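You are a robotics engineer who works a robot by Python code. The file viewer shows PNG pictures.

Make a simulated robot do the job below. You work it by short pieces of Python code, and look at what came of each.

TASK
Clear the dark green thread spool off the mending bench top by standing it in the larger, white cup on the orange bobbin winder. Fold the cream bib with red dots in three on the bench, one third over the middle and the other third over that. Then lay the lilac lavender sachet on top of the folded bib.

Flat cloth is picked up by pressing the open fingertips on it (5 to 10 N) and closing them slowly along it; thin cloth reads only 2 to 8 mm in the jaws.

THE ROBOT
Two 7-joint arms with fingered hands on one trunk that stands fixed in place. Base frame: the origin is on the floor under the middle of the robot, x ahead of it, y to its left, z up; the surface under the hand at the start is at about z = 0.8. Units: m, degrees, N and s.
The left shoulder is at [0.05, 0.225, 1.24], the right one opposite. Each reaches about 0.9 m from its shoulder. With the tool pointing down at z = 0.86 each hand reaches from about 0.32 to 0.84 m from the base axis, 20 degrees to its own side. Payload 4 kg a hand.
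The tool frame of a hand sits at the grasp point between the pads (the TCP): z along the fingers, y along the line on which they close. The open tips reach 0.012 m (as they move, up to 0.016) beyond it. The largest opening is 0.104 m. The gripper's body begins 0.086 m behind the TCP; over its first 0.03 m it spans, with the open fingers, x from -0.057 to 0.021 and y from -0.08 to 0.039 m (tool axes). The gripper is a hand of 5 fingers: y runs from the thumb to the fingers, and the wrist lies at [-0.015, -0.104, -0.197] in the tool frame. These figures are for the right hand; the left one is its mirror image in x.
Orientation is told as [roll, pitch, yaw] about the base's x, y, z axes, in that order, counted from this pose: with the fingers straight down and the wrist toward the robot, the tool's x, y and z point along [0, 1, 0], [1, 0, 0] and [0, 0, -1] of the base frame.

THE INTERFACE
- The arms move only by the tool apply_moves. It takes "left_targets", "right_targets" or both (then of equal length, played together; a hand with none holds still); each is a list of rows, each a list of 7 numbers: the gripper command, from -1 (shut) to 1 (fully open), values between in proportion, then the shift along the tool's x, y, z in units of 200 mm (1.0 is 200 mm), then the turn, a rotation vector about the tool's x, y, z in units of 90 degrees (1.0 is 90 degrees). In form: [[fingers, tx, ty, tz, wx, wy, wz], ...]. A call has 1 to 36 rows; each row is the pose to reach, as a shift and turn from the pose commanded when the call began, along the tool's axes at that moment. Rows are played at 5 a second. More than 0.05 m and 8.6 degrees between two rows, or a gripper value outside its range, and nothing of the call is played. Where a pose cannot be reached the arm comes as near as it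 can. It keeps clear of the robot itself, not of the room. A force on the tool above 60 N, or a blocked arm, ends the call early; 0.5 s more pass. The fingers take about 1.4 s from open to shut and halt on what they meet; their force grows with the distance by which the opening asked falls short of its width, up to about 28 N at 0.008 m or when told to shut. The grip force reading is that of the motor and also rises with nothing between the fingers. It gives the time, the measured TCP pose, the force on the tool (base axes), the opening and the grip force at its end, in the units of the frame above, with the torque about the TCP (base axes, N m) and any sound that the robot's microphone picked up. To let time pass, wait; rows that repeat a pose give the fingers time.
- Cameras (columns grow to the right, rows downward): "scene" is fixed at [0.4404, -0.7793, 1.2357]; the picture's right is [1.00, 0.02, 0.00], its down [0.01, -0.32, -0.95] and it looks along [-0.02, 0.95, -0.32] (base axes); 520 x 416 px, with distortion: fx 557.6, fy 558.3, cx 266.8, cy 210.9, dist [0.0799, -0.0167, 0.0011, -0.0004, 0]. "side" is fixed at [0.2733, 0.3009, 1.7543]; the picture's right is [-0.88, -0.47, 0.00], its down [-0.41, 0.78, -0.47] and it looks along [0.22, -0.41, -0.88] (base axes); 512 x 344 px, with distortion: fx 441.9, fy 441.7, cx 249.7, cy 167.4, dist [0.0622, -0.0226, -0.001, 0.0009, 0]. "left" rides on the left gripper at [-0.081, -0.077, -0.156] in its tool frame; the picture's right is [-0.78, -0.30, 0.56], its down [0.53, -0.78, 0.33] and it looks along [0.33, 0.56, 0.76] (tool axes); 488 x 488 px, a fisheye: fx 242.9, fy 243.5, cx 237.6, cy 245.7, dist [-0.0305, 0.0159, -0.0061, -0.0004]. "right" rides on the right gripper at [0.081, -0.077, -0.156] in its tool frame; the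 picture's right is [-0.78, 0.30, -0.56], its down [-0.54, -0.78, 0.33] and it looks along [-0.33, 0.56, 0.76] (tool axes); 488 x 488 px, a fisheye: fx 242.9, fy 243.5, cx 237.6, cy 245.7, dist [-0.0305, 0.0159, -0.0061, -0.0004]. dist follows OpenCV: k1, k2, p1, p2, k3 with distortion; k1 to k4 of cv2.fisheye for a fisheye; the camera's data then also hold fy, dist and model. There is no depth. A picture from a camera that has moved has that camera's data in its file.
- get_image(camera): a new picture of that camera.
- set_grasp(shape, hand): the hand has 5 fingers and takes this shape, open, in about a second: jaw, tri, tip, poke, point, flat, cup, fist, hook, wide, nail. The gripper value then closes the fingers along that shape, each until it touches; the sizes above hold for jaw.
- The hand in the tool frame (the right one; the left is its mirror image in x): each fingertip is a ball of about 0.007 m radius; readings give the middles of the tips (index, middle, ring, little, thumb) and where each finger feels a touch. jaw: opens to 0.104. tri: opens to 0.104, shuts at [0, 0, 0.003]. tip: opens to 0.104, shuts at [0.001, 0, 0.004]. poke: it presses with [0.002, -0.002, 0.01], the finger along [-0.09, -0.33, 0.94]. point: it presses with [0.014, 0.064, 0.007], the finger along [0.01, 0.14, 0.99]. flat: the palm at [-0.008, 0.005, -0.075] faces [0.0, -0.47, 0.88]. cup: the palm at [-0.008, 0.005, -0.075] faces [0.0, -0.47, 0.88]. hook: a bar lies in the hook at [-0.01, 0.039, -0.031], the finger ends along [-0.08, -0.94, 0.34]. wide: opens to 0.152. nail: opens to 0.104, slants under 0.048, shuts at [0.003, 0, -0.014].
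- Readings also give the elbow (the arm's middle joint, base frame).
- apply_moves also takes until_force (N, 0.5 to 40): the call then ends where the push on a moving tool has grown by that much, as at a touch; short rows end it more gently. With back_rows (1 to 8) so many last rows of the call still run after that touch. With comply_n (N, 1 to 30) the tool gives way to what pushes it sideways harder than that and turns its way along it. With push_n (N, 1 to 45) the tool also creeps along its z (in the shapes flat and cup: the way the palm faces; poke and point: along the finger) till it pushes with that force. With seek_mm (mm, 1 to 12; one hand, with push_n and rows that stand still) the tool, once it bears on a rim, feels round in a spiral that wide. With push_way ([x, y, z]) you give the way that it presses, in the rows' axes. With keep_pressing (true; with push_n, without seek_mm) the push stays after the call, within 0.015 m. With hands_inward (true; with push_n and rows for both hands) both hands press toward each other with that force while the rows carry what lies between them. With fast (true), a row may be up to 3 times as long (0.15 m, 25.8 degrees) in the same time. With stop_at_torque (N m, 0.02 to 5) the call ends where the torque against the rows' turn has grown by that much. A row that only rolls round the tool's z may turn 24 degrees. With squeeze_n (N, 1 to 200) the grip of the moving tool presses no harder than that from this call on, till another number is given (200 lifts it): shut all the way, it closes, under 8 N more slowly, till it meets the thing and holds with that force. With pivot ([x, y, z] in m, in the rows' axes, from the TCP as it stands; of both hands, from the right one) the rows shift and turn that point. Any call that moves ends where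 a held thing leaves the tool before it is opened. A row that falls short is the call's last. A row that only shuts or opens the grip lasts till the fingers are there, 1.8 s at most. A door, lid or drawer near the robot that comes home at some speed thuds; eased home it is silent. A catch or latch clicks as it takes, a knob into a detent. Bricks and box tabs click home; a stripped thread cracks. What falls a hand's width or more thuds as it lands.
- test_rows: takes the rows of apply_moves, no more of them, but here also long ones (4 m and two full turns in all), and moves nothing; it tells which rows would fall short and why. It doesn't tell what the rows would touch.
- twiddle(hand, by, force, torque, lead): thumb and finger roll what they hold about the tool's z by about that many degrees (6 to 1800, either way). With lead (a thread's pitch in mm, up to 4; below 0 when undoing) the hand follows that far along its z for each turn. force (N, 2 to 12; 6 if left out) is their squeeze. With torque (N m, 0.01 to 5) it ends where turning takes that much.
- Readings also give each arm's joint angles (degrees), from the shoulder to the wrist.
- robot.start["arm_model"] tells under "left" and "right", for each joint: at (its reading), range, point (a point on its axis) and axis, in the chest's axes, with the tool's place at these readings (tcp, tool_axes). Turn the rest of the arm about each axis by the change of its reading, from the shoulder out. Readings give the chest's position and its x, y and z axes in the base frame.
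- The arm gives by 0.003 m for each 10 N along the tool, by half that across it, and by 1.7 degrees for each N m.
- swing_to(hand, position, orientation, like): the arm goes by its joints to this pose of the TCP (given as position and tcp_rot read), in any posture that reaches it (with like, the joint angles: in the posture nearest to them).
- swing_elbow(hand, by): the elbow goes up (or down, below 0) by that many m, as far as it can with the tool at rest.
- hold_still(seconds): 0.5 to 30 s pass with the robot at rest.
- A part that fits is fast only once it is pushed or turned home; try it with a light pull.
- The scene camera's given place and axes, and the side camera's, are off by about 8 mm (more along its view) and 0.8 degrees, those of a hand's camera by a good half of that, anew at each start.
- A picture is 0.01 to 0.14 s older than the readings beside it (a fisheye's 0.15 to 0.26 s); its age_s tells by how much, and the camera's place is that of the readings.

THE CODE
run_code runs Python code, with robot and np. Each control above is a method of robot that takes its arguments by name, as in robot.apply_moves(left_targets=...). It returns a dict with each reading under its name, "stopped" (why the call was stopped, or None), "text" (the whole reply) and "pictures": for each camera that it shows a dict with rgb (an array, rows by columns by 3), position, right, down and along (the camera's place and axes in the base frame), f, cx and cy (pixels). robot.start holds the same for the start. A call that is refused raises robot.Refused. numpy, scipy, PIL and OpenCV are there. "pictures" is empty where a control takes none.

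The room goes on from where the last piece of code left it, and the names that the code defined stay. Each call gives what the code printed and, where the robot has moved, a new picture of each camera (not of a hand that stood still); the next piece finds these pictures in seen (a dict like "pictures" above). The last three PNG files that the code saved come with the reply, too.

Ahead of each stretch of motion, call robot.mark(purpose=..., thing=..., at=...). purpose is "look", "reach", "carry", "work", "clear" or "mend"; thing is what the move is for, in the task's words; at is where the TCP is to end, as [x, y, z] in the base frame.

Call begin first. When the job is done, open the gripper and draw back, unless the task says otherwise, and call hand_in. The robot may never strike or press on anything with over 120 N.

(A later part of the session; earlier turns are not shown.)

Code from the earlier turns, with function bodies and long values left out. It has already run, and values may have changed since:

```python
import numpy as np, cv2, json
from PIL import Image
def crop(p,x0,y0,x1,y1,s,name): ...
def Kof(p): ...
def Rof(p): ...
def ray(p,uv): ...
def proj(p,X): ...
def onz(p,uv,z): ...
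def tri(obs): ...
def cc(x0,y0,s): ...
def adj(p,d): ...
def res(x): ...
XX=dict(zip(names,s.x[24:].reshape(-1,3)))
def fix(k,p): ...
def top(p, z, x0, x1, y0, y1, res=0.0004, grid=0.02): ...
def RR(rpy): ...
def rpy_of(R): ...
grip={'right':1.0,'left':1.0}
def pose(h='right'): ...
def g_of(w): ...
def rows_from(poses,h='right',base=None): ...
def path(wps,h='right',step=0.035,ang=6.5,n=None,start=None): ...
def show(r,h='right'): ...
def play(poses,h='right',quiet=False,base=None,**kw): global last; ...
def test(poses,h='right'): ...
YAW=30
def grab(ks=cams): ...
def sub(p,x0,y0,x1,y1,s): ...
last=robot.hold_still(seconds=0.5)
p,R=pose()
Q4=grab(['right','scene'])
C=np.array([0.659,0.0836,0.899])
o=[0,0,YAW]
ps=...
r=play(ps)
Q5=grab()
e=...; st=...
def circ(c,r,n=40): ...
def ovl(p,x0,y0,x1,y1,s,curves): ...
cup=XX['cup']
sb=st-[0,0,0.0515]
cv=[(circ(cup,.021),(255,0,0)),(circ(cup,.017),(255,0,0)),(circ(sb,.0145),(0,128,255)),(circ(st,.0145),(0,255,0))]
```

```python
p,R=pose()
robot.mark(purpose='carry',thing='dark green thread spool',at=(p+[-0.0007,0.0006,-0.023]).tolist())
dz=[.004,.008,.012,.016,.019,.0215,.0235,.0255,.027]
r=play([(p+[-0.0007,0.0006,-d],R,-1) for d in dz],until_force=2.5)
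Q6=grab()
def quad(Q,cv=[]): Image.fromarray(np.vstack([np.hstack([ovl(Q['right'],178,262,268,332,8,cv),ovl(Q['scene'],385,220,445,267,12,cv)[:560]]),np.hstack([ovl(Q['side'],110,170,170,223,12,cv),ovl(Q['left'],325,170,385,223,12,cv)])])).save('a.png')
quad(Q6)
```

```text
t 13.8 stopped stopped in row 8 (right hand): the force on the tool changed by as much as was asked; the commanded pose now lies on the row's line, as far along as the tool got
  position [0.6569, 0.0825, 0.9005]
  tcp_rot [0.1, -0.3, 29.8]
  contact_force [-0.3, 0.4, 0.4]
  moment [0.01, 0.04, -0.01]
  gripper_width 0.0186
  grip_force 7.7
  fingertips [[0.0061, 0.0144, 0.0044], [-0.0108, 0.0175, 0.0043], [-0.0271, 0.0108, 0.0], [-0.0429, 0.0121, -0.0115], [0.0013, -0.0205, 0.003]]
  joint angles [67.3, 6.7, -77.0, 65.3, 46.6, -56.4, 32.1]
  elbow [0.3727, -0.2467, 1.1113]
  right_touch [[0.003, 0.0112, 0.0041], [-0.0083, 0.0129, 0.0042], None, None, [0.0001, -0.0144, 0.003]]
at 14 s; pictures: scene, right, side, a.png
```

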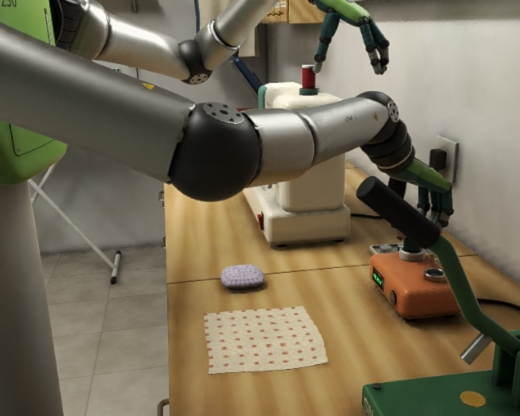

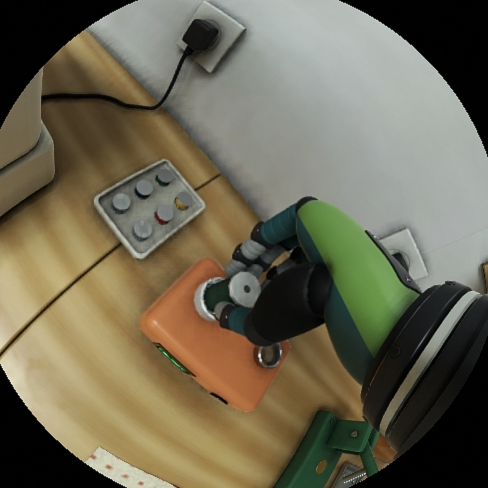

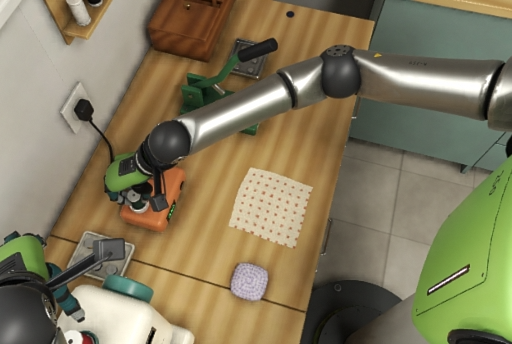

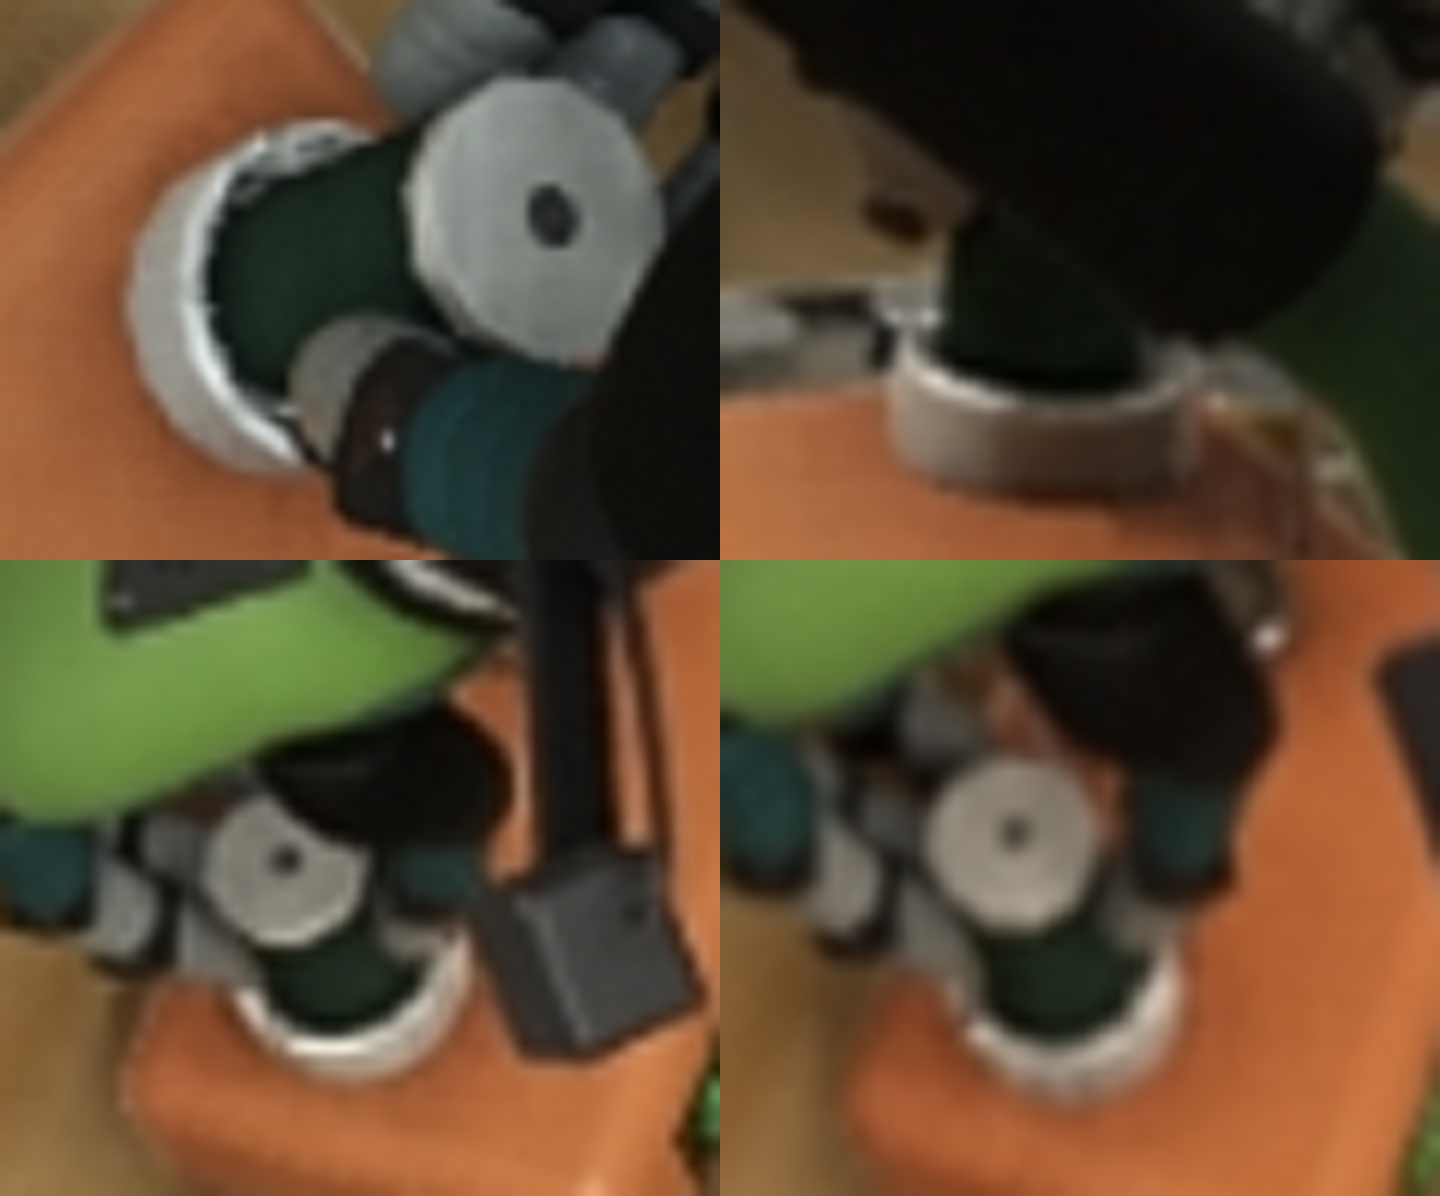

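```python
def cloth_outline(p,z=0.801,box=(0.28,0.56,-0.20,0.05),res=0.0005):
    im=top(p,z,*box,res,None); hsv=cv2.cvtColor(im,cv2.COLOR_RGB2HSV)
    r_,g_,b_=[im[...,i].astype(float) for i in range(3)]
    m=((b_/(r_+1)>0.66)|((r_-g_>45)&(b_/(g_+1)>0.72))).astype(np.uint8)
    m=cv2.morphologyEx(m,cv2.MORPH_CLOSE,np.ones((9,9)));m=cv2.morphologyEx(m,cv2.MORPH_OPEN,np.ones((5,5)))
    cs,_=cv2.findContours(m,cv2.RETR_EXTERNAL,cv2.CHAIN_APPROX_NONE); c=max(cs,key=cv2.contourArea)[:,0]
    return np.stack([box[1]-c[:,1]*res,box[3]-c[:,0]*res],1)
th=np.radians(9); U=np.array([np.cos(th),np.sin(th),0]); V=np.array([-np.sin(th),np.cos(th),0]); Z=np.array([0,0,1.])
O=np.array([0.4128,-0.0714,0.0])
c=cloth_outline(Q6['side']); uv=np.stack([(c-O[:2])@U[:2],(c-O[:2])@V[:2]],1)
for v in np.arange(-.07,.071,.014):
    k=abs(uv[:,1]-v)<.002; print(round(v,3),uv[k,0].min().round(4),uv[k,0].max().round(4))
k=abs(uv[:,0])<.06; print(uv[k&(uv[:,1]<0),1].mean(),uv[k&(uv[:,1]>0),1].mean())
def W(u,v,z): return O+u*U+v*V+z*Z
for seq in ([(.065,.811,0),(.05,.85,0),(-.01,.83,-20),(-.015,.82,-30)],[(-.06,.84,0),(-.06,.811,0),(-.04,.85,0),(.02,.83,20),(.02,.82,30)]):
    ps=[(W(u,0,z),RR([0,pt,9]),0) for u,z,pt in seq]; test(ps)
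```

```text
-0.07 -0.0764 0.081
-0.056 -0.0752 0.0827
-0.042 -0.0705 0.084
-0.028 -0.0754 0.0862
-0.014 -0.0768 0.0869
-0.0 -0.0734 0.0856
0.014 -0.0774 0.0853
0.028 -0.0787 0.0836
0.042 -0.078 0.0815
0.056 -0.0747 0.0798
0.07 -0.0781 0.0795
-0.08200140907539118 0.07712111706640955
every row is in reach
right fingertips at the last pose, as now bent (base frame): [[0.413, -0.066, 0.824], [0.418, -0.083, 0.826], [0.413, -0.1, 0.826], [0.411, -0.116, 0.837], [0.384, -0.076, 0.808]]
every row is in reach
right fingertips at the last pose, as now bent (base frame): [[0.444, -0.061, 0.809], [0.448, -0.078, 0.808], [0.448, -0.094, 0.815], [0.457, -0.109, 0.825], [0.415, -0.071, 0.828]]
at 14 s; pictures: scene, side
```

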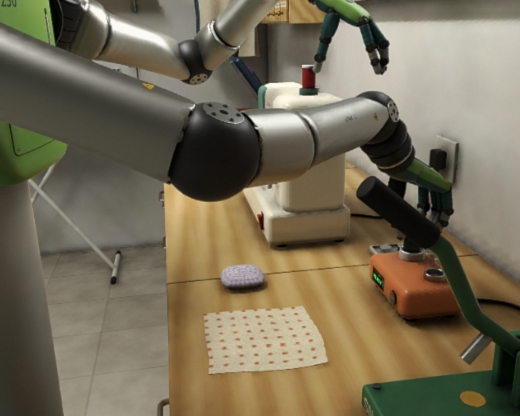

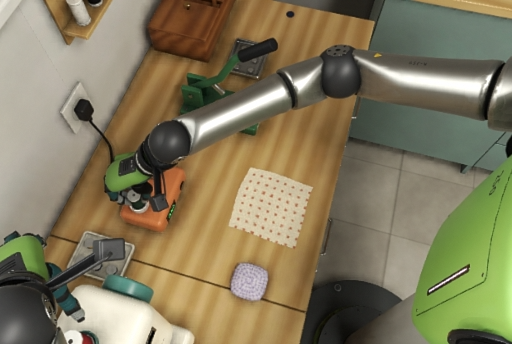

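```python
p,R=pose()
robot.mark(purpose='clear',thing='dark green thread spool',at=(p+[0,0,0.04]).tolist())
r=play([(p,R,g_of(0.05))],quiet=True,squeeze_n=200)
T1=W(0.067,0.001,0.822)
robot.mark(purpose='reach',thing='cream bib with red dots',at=W(0.067,0.001,0.811).tolist())
ps=path([(p+[0,0,0.033],R,g_of(0.052)),([0.60,0.035,0.945],[0,0,23],g_of(0.048)),(T1+[0.01,0.008,0.045],[0,0,10],g_of(0.038)),(T1,[0,0,9],g_of(0.036))],step=0.032)
r=play(ps)
Q7=grab()
def views(Q,name='a.png'):
    Image.fromarray(np.hstack([sub(Q['scene'],195,270,355,390,5),sub(Q['right'],110,200,310,400,3)])).save(name)
views(Q7)
Image.fromarray(np.hstack([sub(Q7['scene'],360,190,460,290,6),sub(Q7['side'],100,140,200,240,6)])).save('b.png')
```

```text
t 18.6 stopped None
  position [0.4798, -0.0611, 0.8233]
  tcp_rot [-0.3, 0.0, 9.2]
  contact_force [0.4, -0.6, -1.9]
  moment [0.02, 0.01, 0.03]
  gripper_width 0.0367
  grip_force 0.1
  fingertips [[0.0055, 0.025, 0.0033], [-0.0106, 0.0246, 0.0041], [-0.0269, 0.0255, -0.0001], [-0.0422, 0.0286, -0.0114], [-0.0001, -0.0258, 0.0036]]
  joint angles [50.2, 34.3, -82.9, 111.3, 18.7, -73.9, 72.6]
  elbow [0.2799, -0.4079, 1.0497]
at 19 s; pictures: scene, right, side, a.png, b.png
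```

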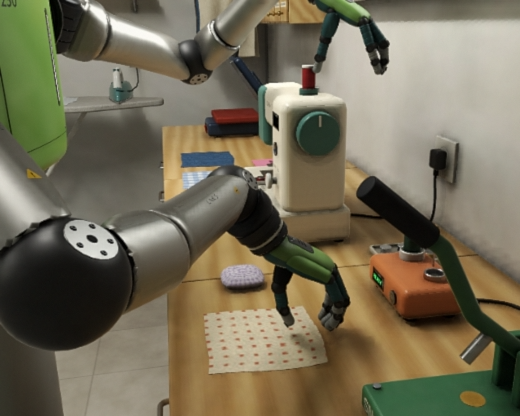

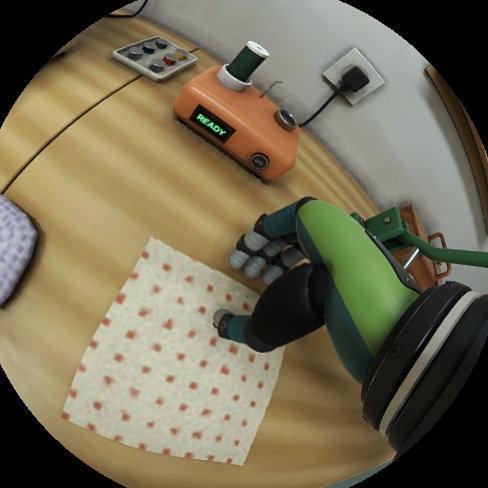

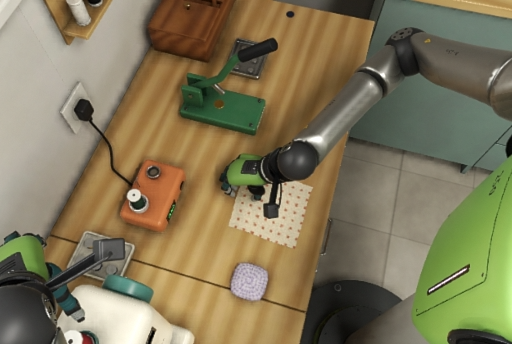

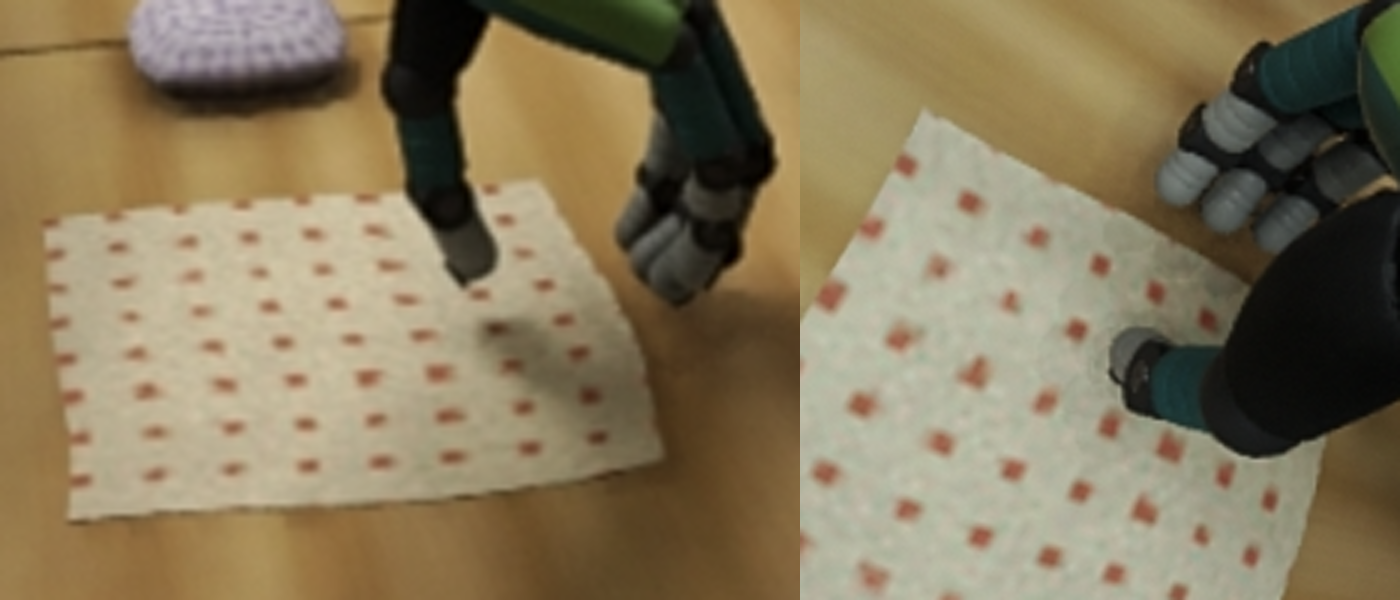

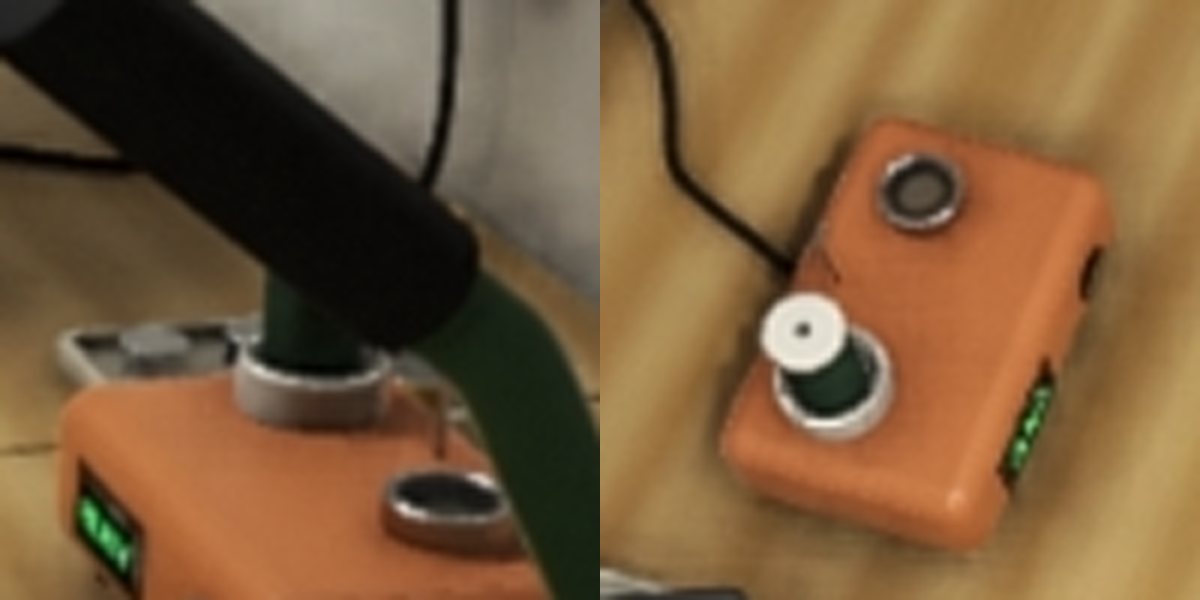

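```python
def topuv(p,z,u0,u1,v0,v1,res=0.0002,grid=0.01,marks=[]):
    q=dict(p); A=np.array([U,V,Z])
    q['position']=A@(p['position']-O)
    for k in ('right','down','along'): q[k]=A@p[k]
    im=top(q,z,u0,u1,v0,v1,res,grid)
    for X in marks:
        x=A@(X-O); cv2.circle(im,(int((v1-x[1])/res),int((u1-x[0])/res)),int(.007/res),(0,160,0),1)
    return im
def tips_now():
    p,R=pose(); return np.array(last['right_fingertips'])@R.T+p
def uvz(X): return (np.atleast_2d(X)-O)@np.array([U,V,Z]).T
print(uvz(tips_now()))
Image.fromarray(topuv(Q7['right'],0.801,-.095,.11,-.1,.1,grid=.02,marks=tips_now())).save('a.png')
```

```text
[[ 0.0928  0.0053  0.82  ]
 [ 0.0924 -0.0108  0.8193]
 [ 0.0934 -0.0271  0.8235]
 [ 0.0965 -0.0423  0.8349]
 [ 0.042  -0.0005  0.8197]]
at 19 s; pictures: a.png
```

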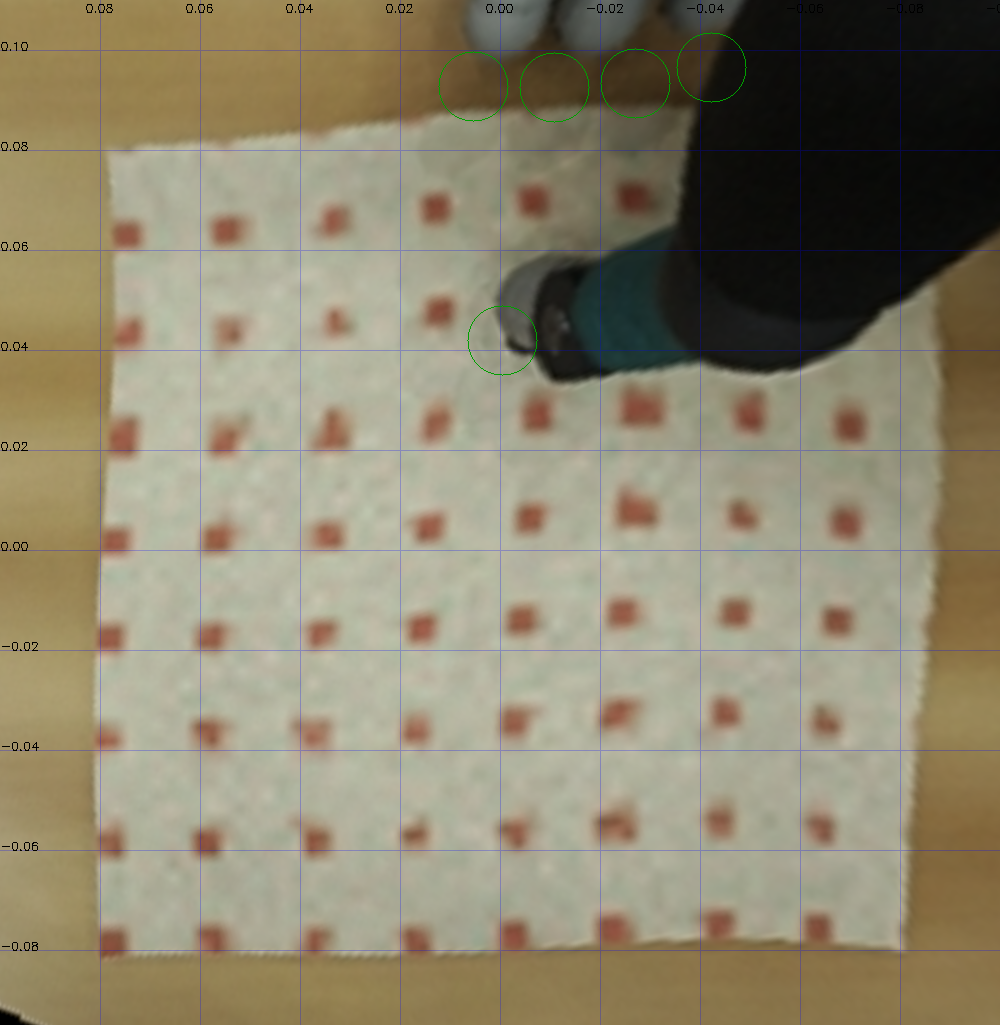

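```python
p,R=pose(); R=RR([0,0,9])
r=play([(p+[0,0,-d],R,grip['right']) for d in (.003,.006,.008,.010,.012,.014,.016,.018)],until_force=4)
print(uvz(tips_now()))
Q8=grab(); views(Q8)
```

```text
t 20.3 stopped stopped in row 6 (right hand): the force on the tool changed by as much as was asked; the commanded pose now lies on the row's line, as far along as the tool got
  position [0.481, -0.0586, 0.8132]
  tcp_rot [0.1, 0.1, 9.0]
  contact_force [0.1, -1.0, 2.6]
  moment [-0.02, 0.07, -0.01]
  gripper_width 0.0351
  grip_force 0.0
  fingertips [[0.0055, 0.025, 0.0033], [-0.0106, 0.0246, 0.0041], [-0.0269, 0.0255, -0.0001], [-0.0422, 0.0286, -0.0114], [-0.0001, -0.0258, 0.0036]]
  joint angles [49.2, 34.0, -82.9, 109.7, 17.8, -72.4, 72.9]
  elbow [0.2787, -0.4037, 1.0431]
[[ 0.0944  0.0075  0.8099]
 [ 0.094  -0.0086  0.809 ]
 [ 0.0949 -0.0249  0.8132]
 [ 0.098  -0.0402  0.8245]
 [ 0.0436  0.0019  0.8096]]
at 20 s; pictures: scene, right, side, a.png
```

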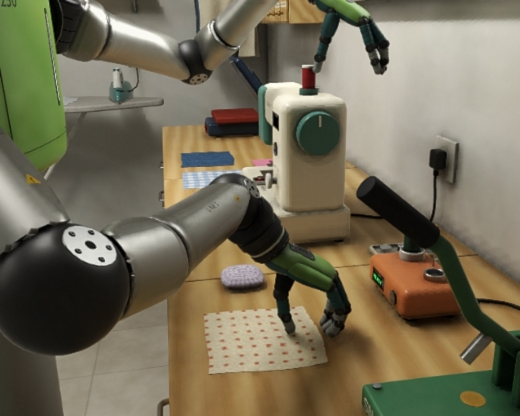

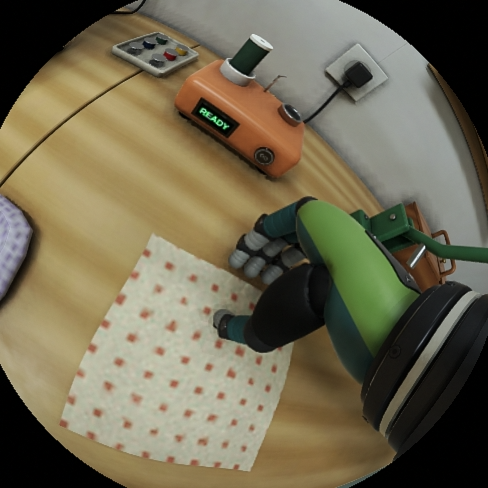

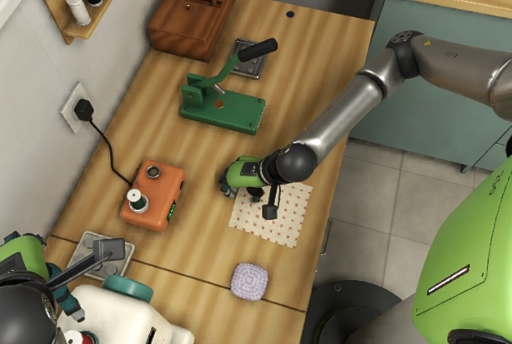

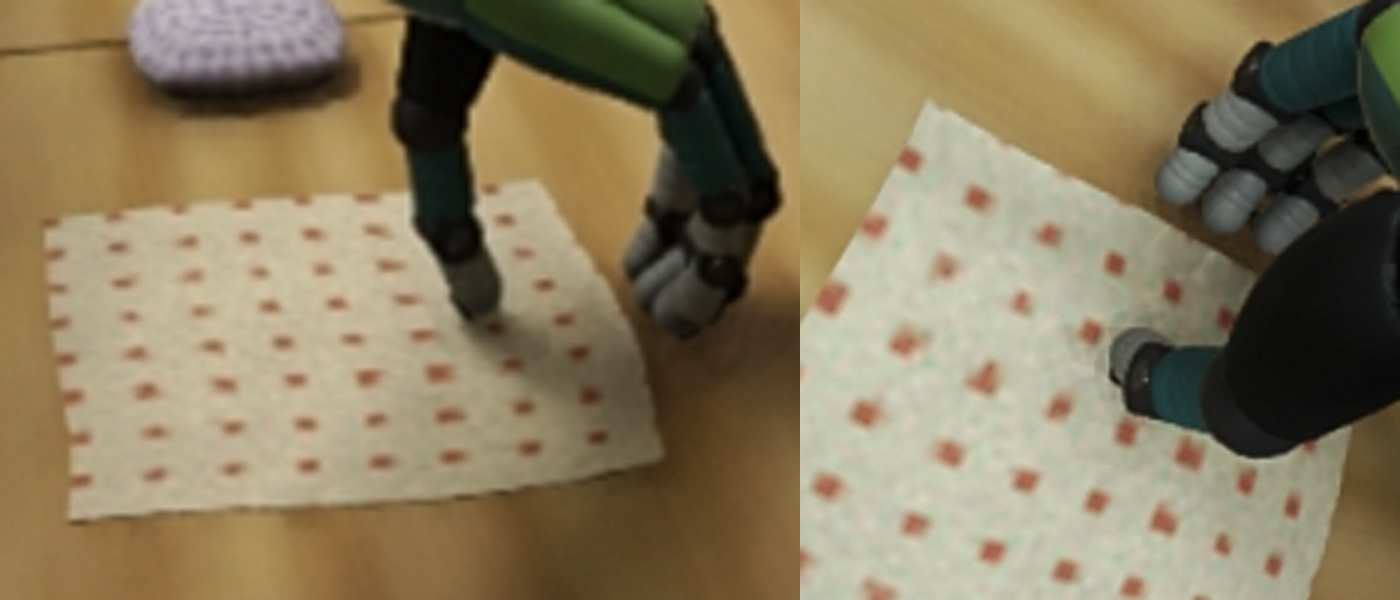

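```python
p,R=pose(); R2=RR([0,2,9])
robot.mark(purpose='work',thing='cream bib with red dots',at=(p-0.017*U).tolist())
ps=[(p,R2,g_of(0.036))]*2
for w in np.linspace(0.036,0,10)[1:]: ps.append((p-U*(0.036-w)/2*0.95,R2,g_of(w)))
ps.append(ps[-1])
r=play(ps,push_n=7)
print(uvz(tips_now()))
Q9=grab(); views(Q9)
```

```text
t 23.2 stopped None
  position [0.4665, -0.0624, 0.8123]
  tcp_rot [0.1, 1.4, 8.9]
  contact_force [3.9, -1.1, 10.0]
  moment [0.09, -0.12, -0.05]
  gripper_width 0.0
  grip_force 0.1
  fingertips [[0.0066, 0.0091, 0.0048], [-0.0112, 0.0056, 0.0041], [-0.0284, 0.0012, 0.0012], [-0.0428, 0.0024, -0.0114], [0.0003, -0.0045, 0.003]]
  joint angles [48.4, 34.8, -82.8, 111.9, 18.4, -74.1, 73.0]
  elbow [0.2765, -0.4056, 1.0464]
  right_touch [[0.0097, 0.0109, 0.0123], None, None, None, None]
[[ 0.0634  0.0071  0.8073]
 [ 0.0599 -0.0107  0.808 ]
 [ 0.0556 -0.0279  0.811 ]
 [ 0.057  -0.0423  0.8236]
 [ 0.0499  0.0008  0.8094]]
at 23 s; pictures: scene, right, side, a.png
```

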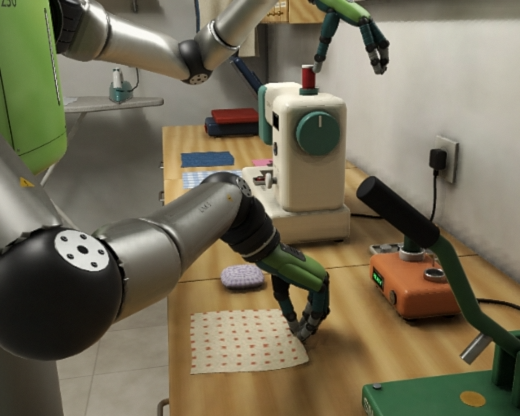

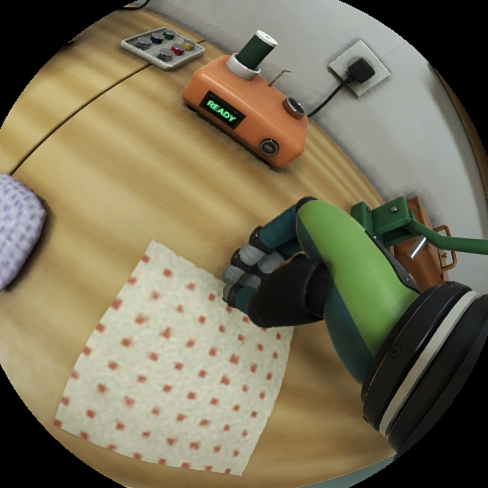

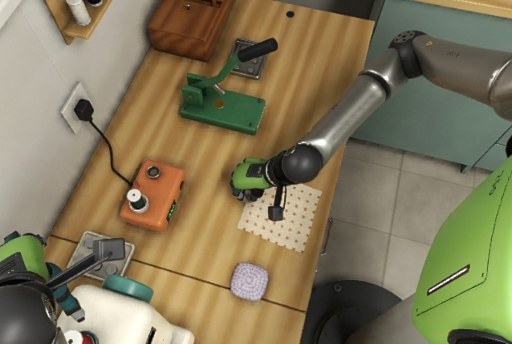

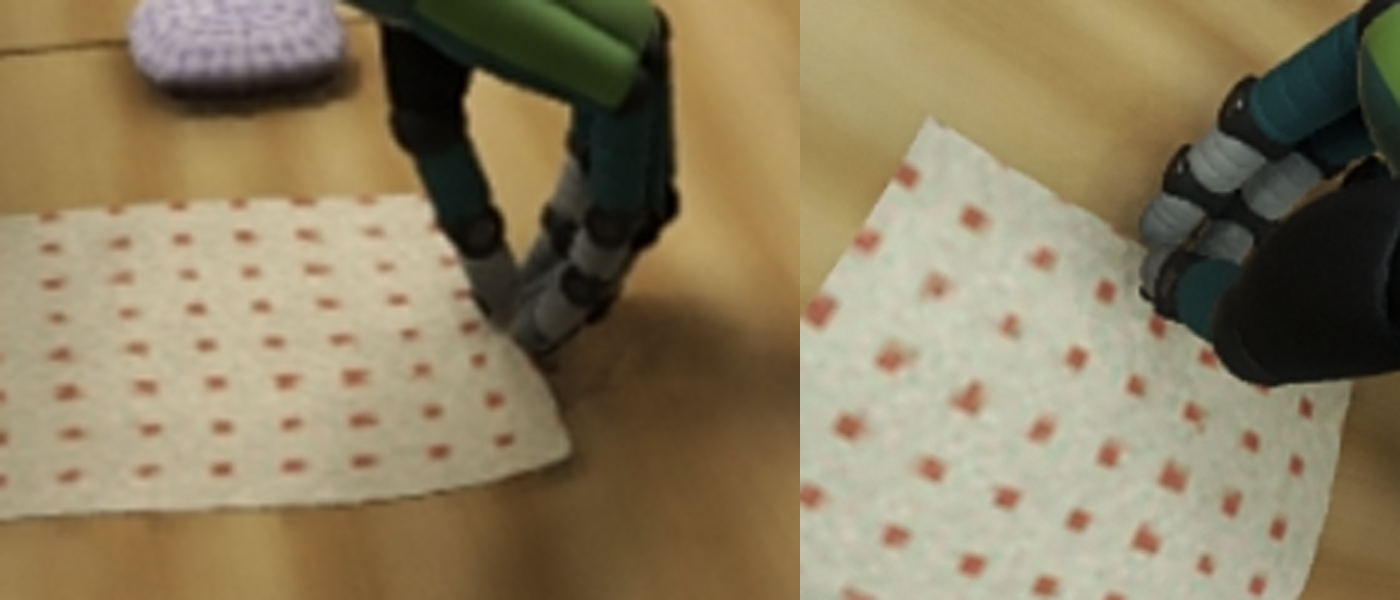

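```python
Image.fromarray(sub(Q9['scene'],260,295,340,375,13)).save('a.png')
Image.fromarray(sub(Q9['right'],190,240,310,360,9)).save('b.png')
Image.fromarray(np.hstack([topuv(Q9['right'],0.804,-.12,.09,-.1,.1,res=.00025,grid=.02,marks=tips_now()),topuv(Q9['scene'],0.801,-.12,.09,-.1,.1,res=.00025,grid=.02,marks=tips_now())])).save('c.png')
print(r['text'])
```

```text
time_s: 23.2
left_position: [0.5716, 0.2899, 1.1423]
left_tcp_rot: [-0.1, 0.0, -23.2]
left_contact_force: [0.8, -0.2, 0.4]
left_moment: [0.02, 0.01, 0.01]
left_gripper_width: 0.1036
left_grip_force: 0.1
left_shape: jaw
left_fingertips: [[-0.006, 0.0576, 0.0022], [0.0108, 0.059, 0.0039], [0.0279, 0.0602, 0.0003], [0.0428, 0.0569, -0.0191], [-0.0001, -0.0589, 0.0017]]
left_joint angles: [61.1, 51.1, -31.5, 102.2, 68.4, -90.8, 11.4]
left_elbow: [0.2574, 0.4924, 1.1468]
right_position: [0.4665, -0.0624, 0.8123]
right_tcp_rot: [0.1, 1.4, 8.9]
right_contact_force: [3.9, -1.1, 10.0]
right_moment: [0.09, -0.12, -0.05]
right_gripper_width: 0.0
right_grip_force: 0.1
right_shape: jaw
right_fingertips: [[0.0066, 0.0091, 0.0048], [-0.0112, 0.0056, 0.0041], [-0.0284, 0.0012, 0.0012], [-0.0428, 0.0024, -0.0114], [0.0003, -0.0045, 0.003]]
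right_touch: [[0.0097, 0.0109, 0.0123], -, -, -, -]
right_joint angles: [48.4, 34.8, -82.8, 111.9, 18.4, -74.1, 73.0]
right_elbow: [0.2765, -0.4056, 1.0464]
right joints allow a turn about the tool's z of: [60.0, -230.0]
chest position: [-0.0006, 0.0001, 1.2392]
chest axes: [[1.0, -0.0001, 0.0001], [0.0001, 1.0, 0.0], [-0.0001, 0.0, 1.0]]
at 23 s; pictures: a.png, b.png, c.png
```

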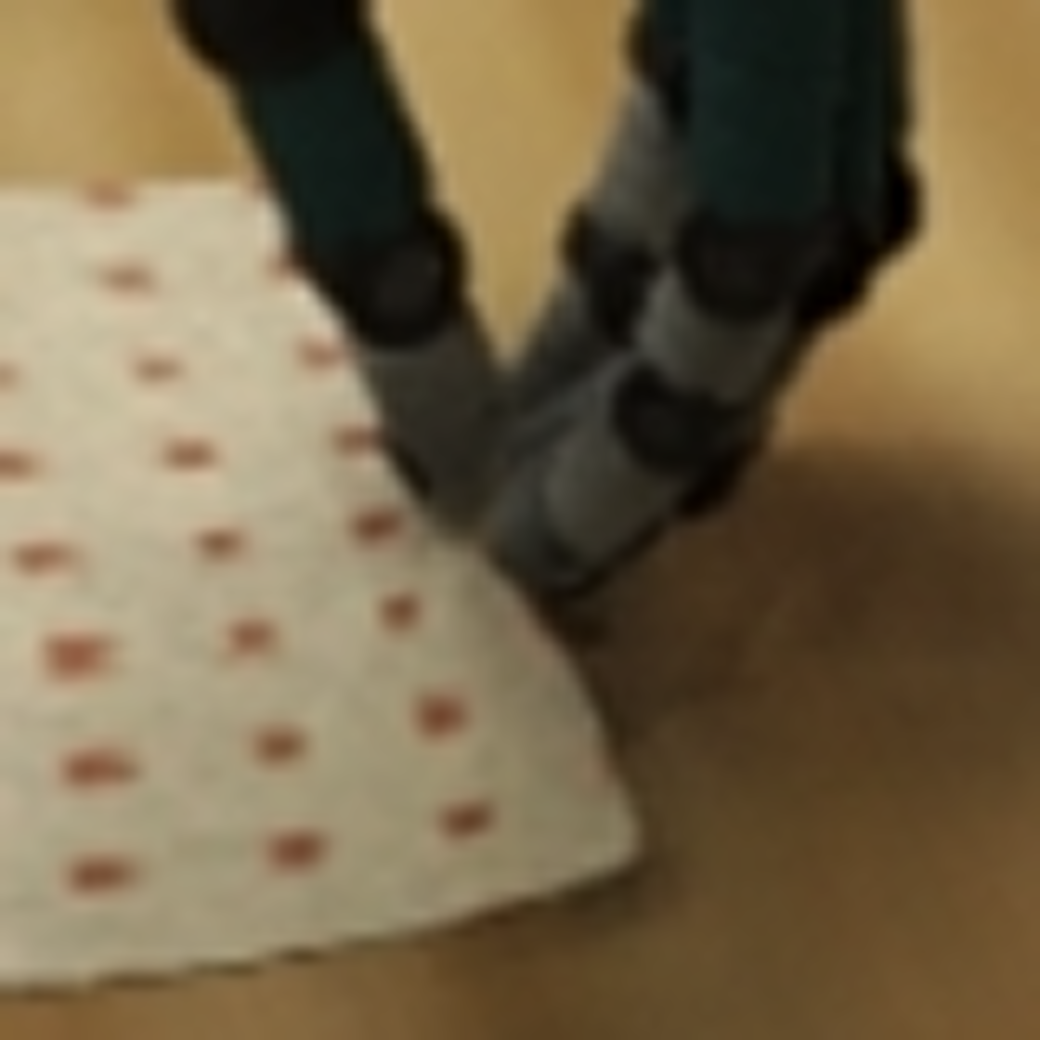

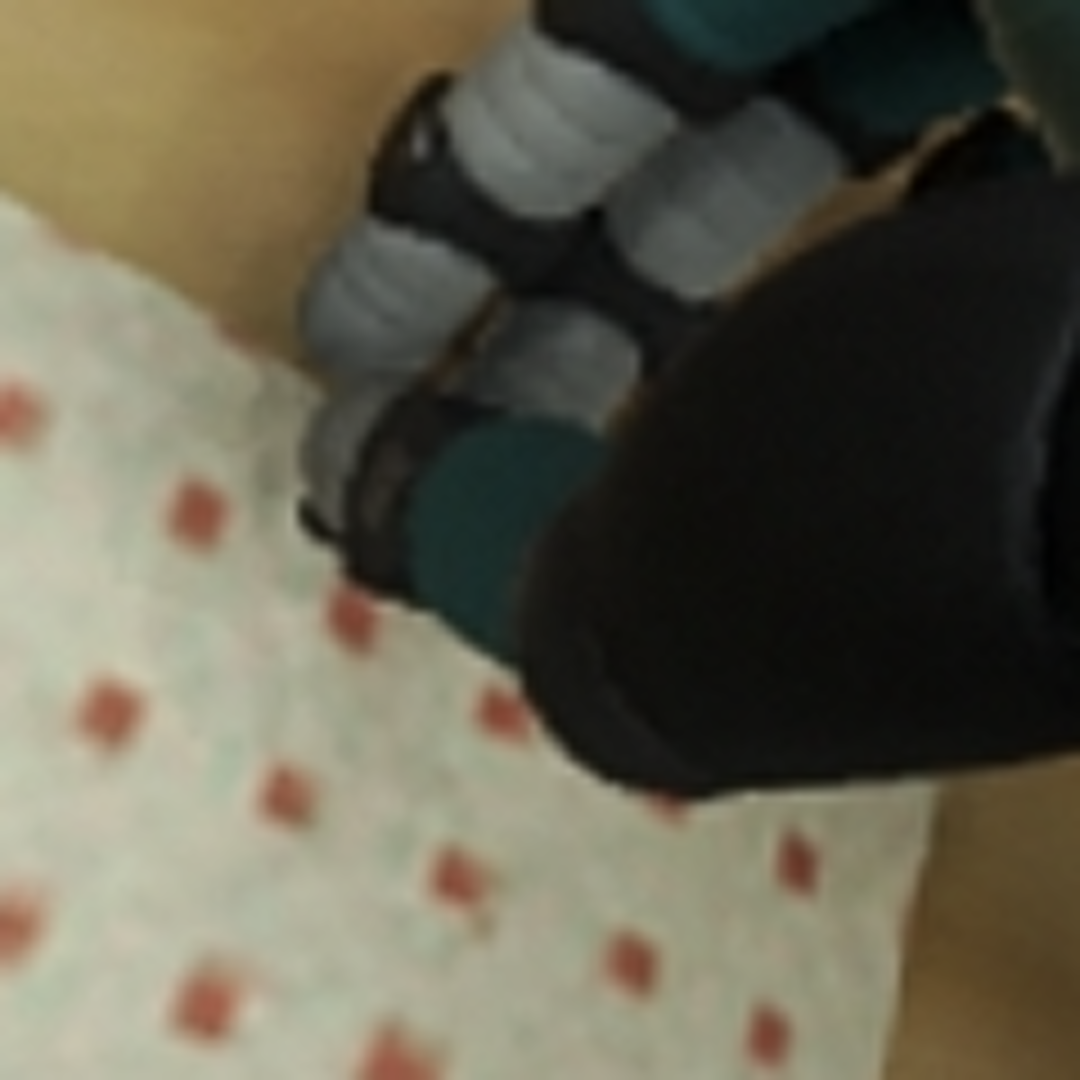

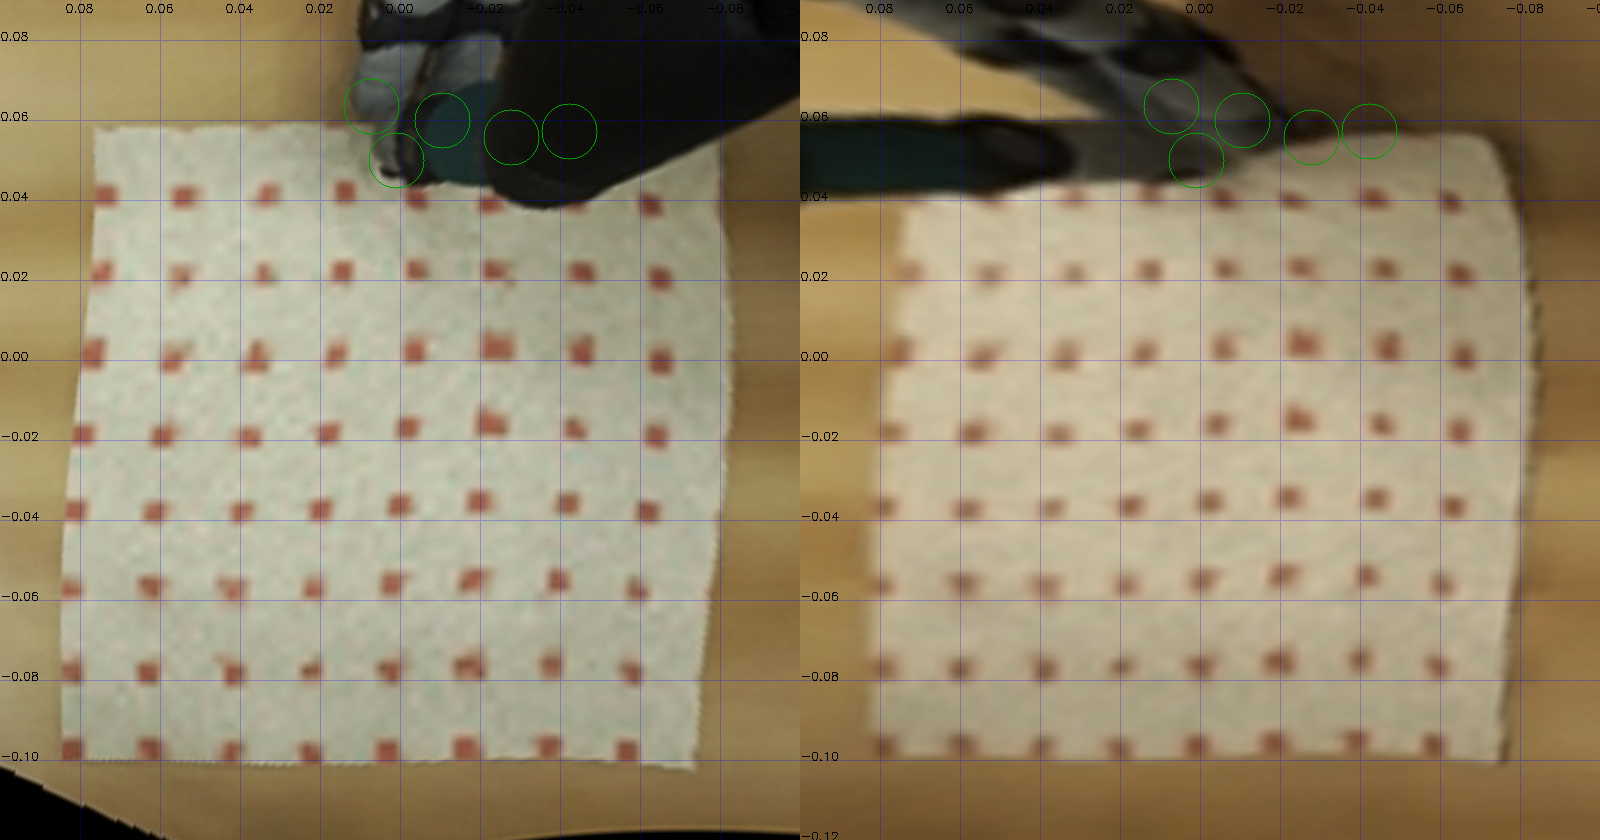

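```python
p,R=pose()
robot.mark(purpose='work',thing='cream bib with red dots',at=(p+[0,0,0.017]).tolist())
r=play([(p+[0,0,d],R,-1) for d in (.003,.008,.014,.018)])
print(uvz(tips_now()))
Q10=grab()
def views(Q,name='a.png'):
    Image.fromarray(np.hstack([sub(Q['scene'],175,270,345,390,5),sub(Q['right'],110,200,310,400,3)])).save(name)
views(Q10)
```

```text
t 24.5 stopped None
  position [0.4631, -0.0626, 0.8245]
  tcp_rot [-0.2, 2.1, 8.9]
  contact_force [-0.7, 0.3, 0.8]
  moment [-0.02, -0.04, -0.01]
  gripper_width 0.0
  grip_force 28.2
  fingertips [[0.0074, 0.003, 0.0042], [-0.0078, 0.001, 0.0045], [-0.0285, -0.0002, 0.0012], [-0.0422, 0.0008, -0.0123], [-0.0004, 0.0028, 0.0017]]
  joint angles [49.2, 34.8, -82.0, 113.2, 20.1, -76.0, 72.3]
  elbow [0.2784, -0.4088, 1.0446]
[[ 0.0539  0.0082  0.8202]
 [ 0.0519 -0.007   0.82  ]
 [ 0.0508 -0.0277  0.8234]
 [ 0.0522 -0.0413  0.8369]
 [ 0.0538  0.0004  0.8227]]
at 25 s; pictures: scene, right, side, a.png
```

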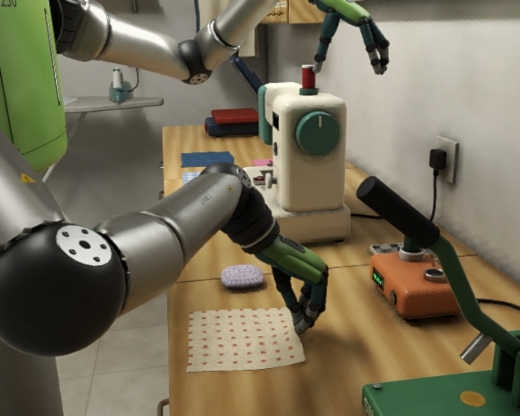

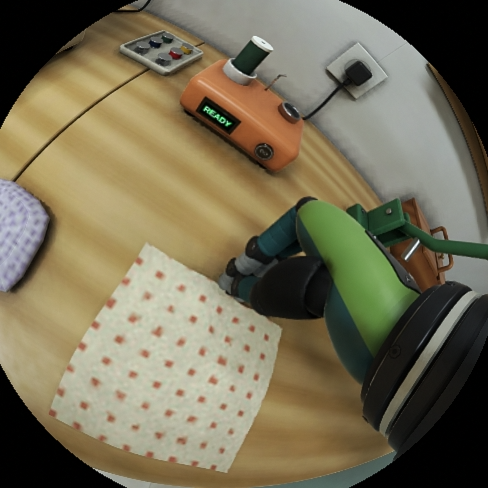

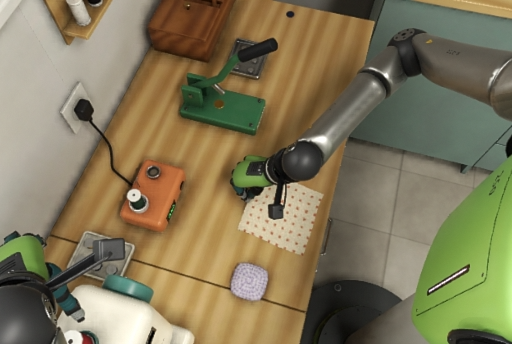

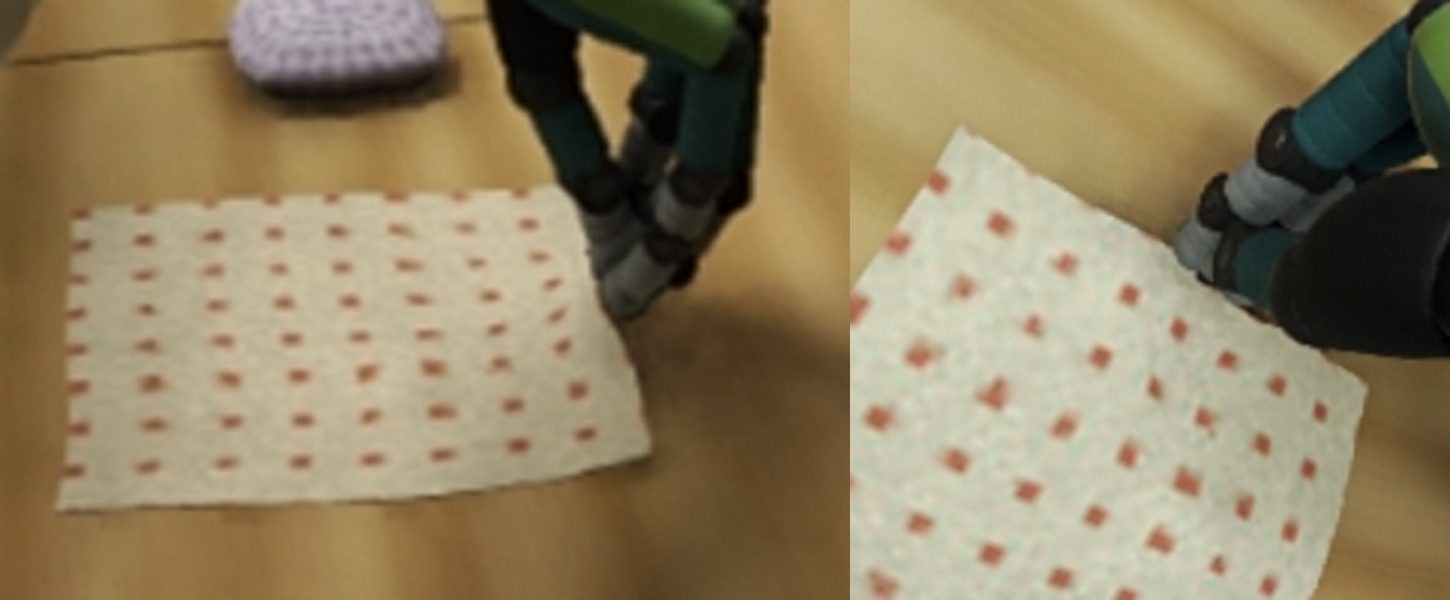

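```python
Image.fromarray(sub(Q10['scene'],255,290,340,375,12)).save('a.png')
Image.fromarray(sub(Q10['right'],180,240,300,360,9)).save('b.png')
Image.fromarray(np.hstack([sub(Q10['side'],220,160,330,260,7),sub(Q10['left'],400,160,488,260,7)])).save('c.png')
```

```text
at 25 s; pictures: a.png, b.png, c.png
```

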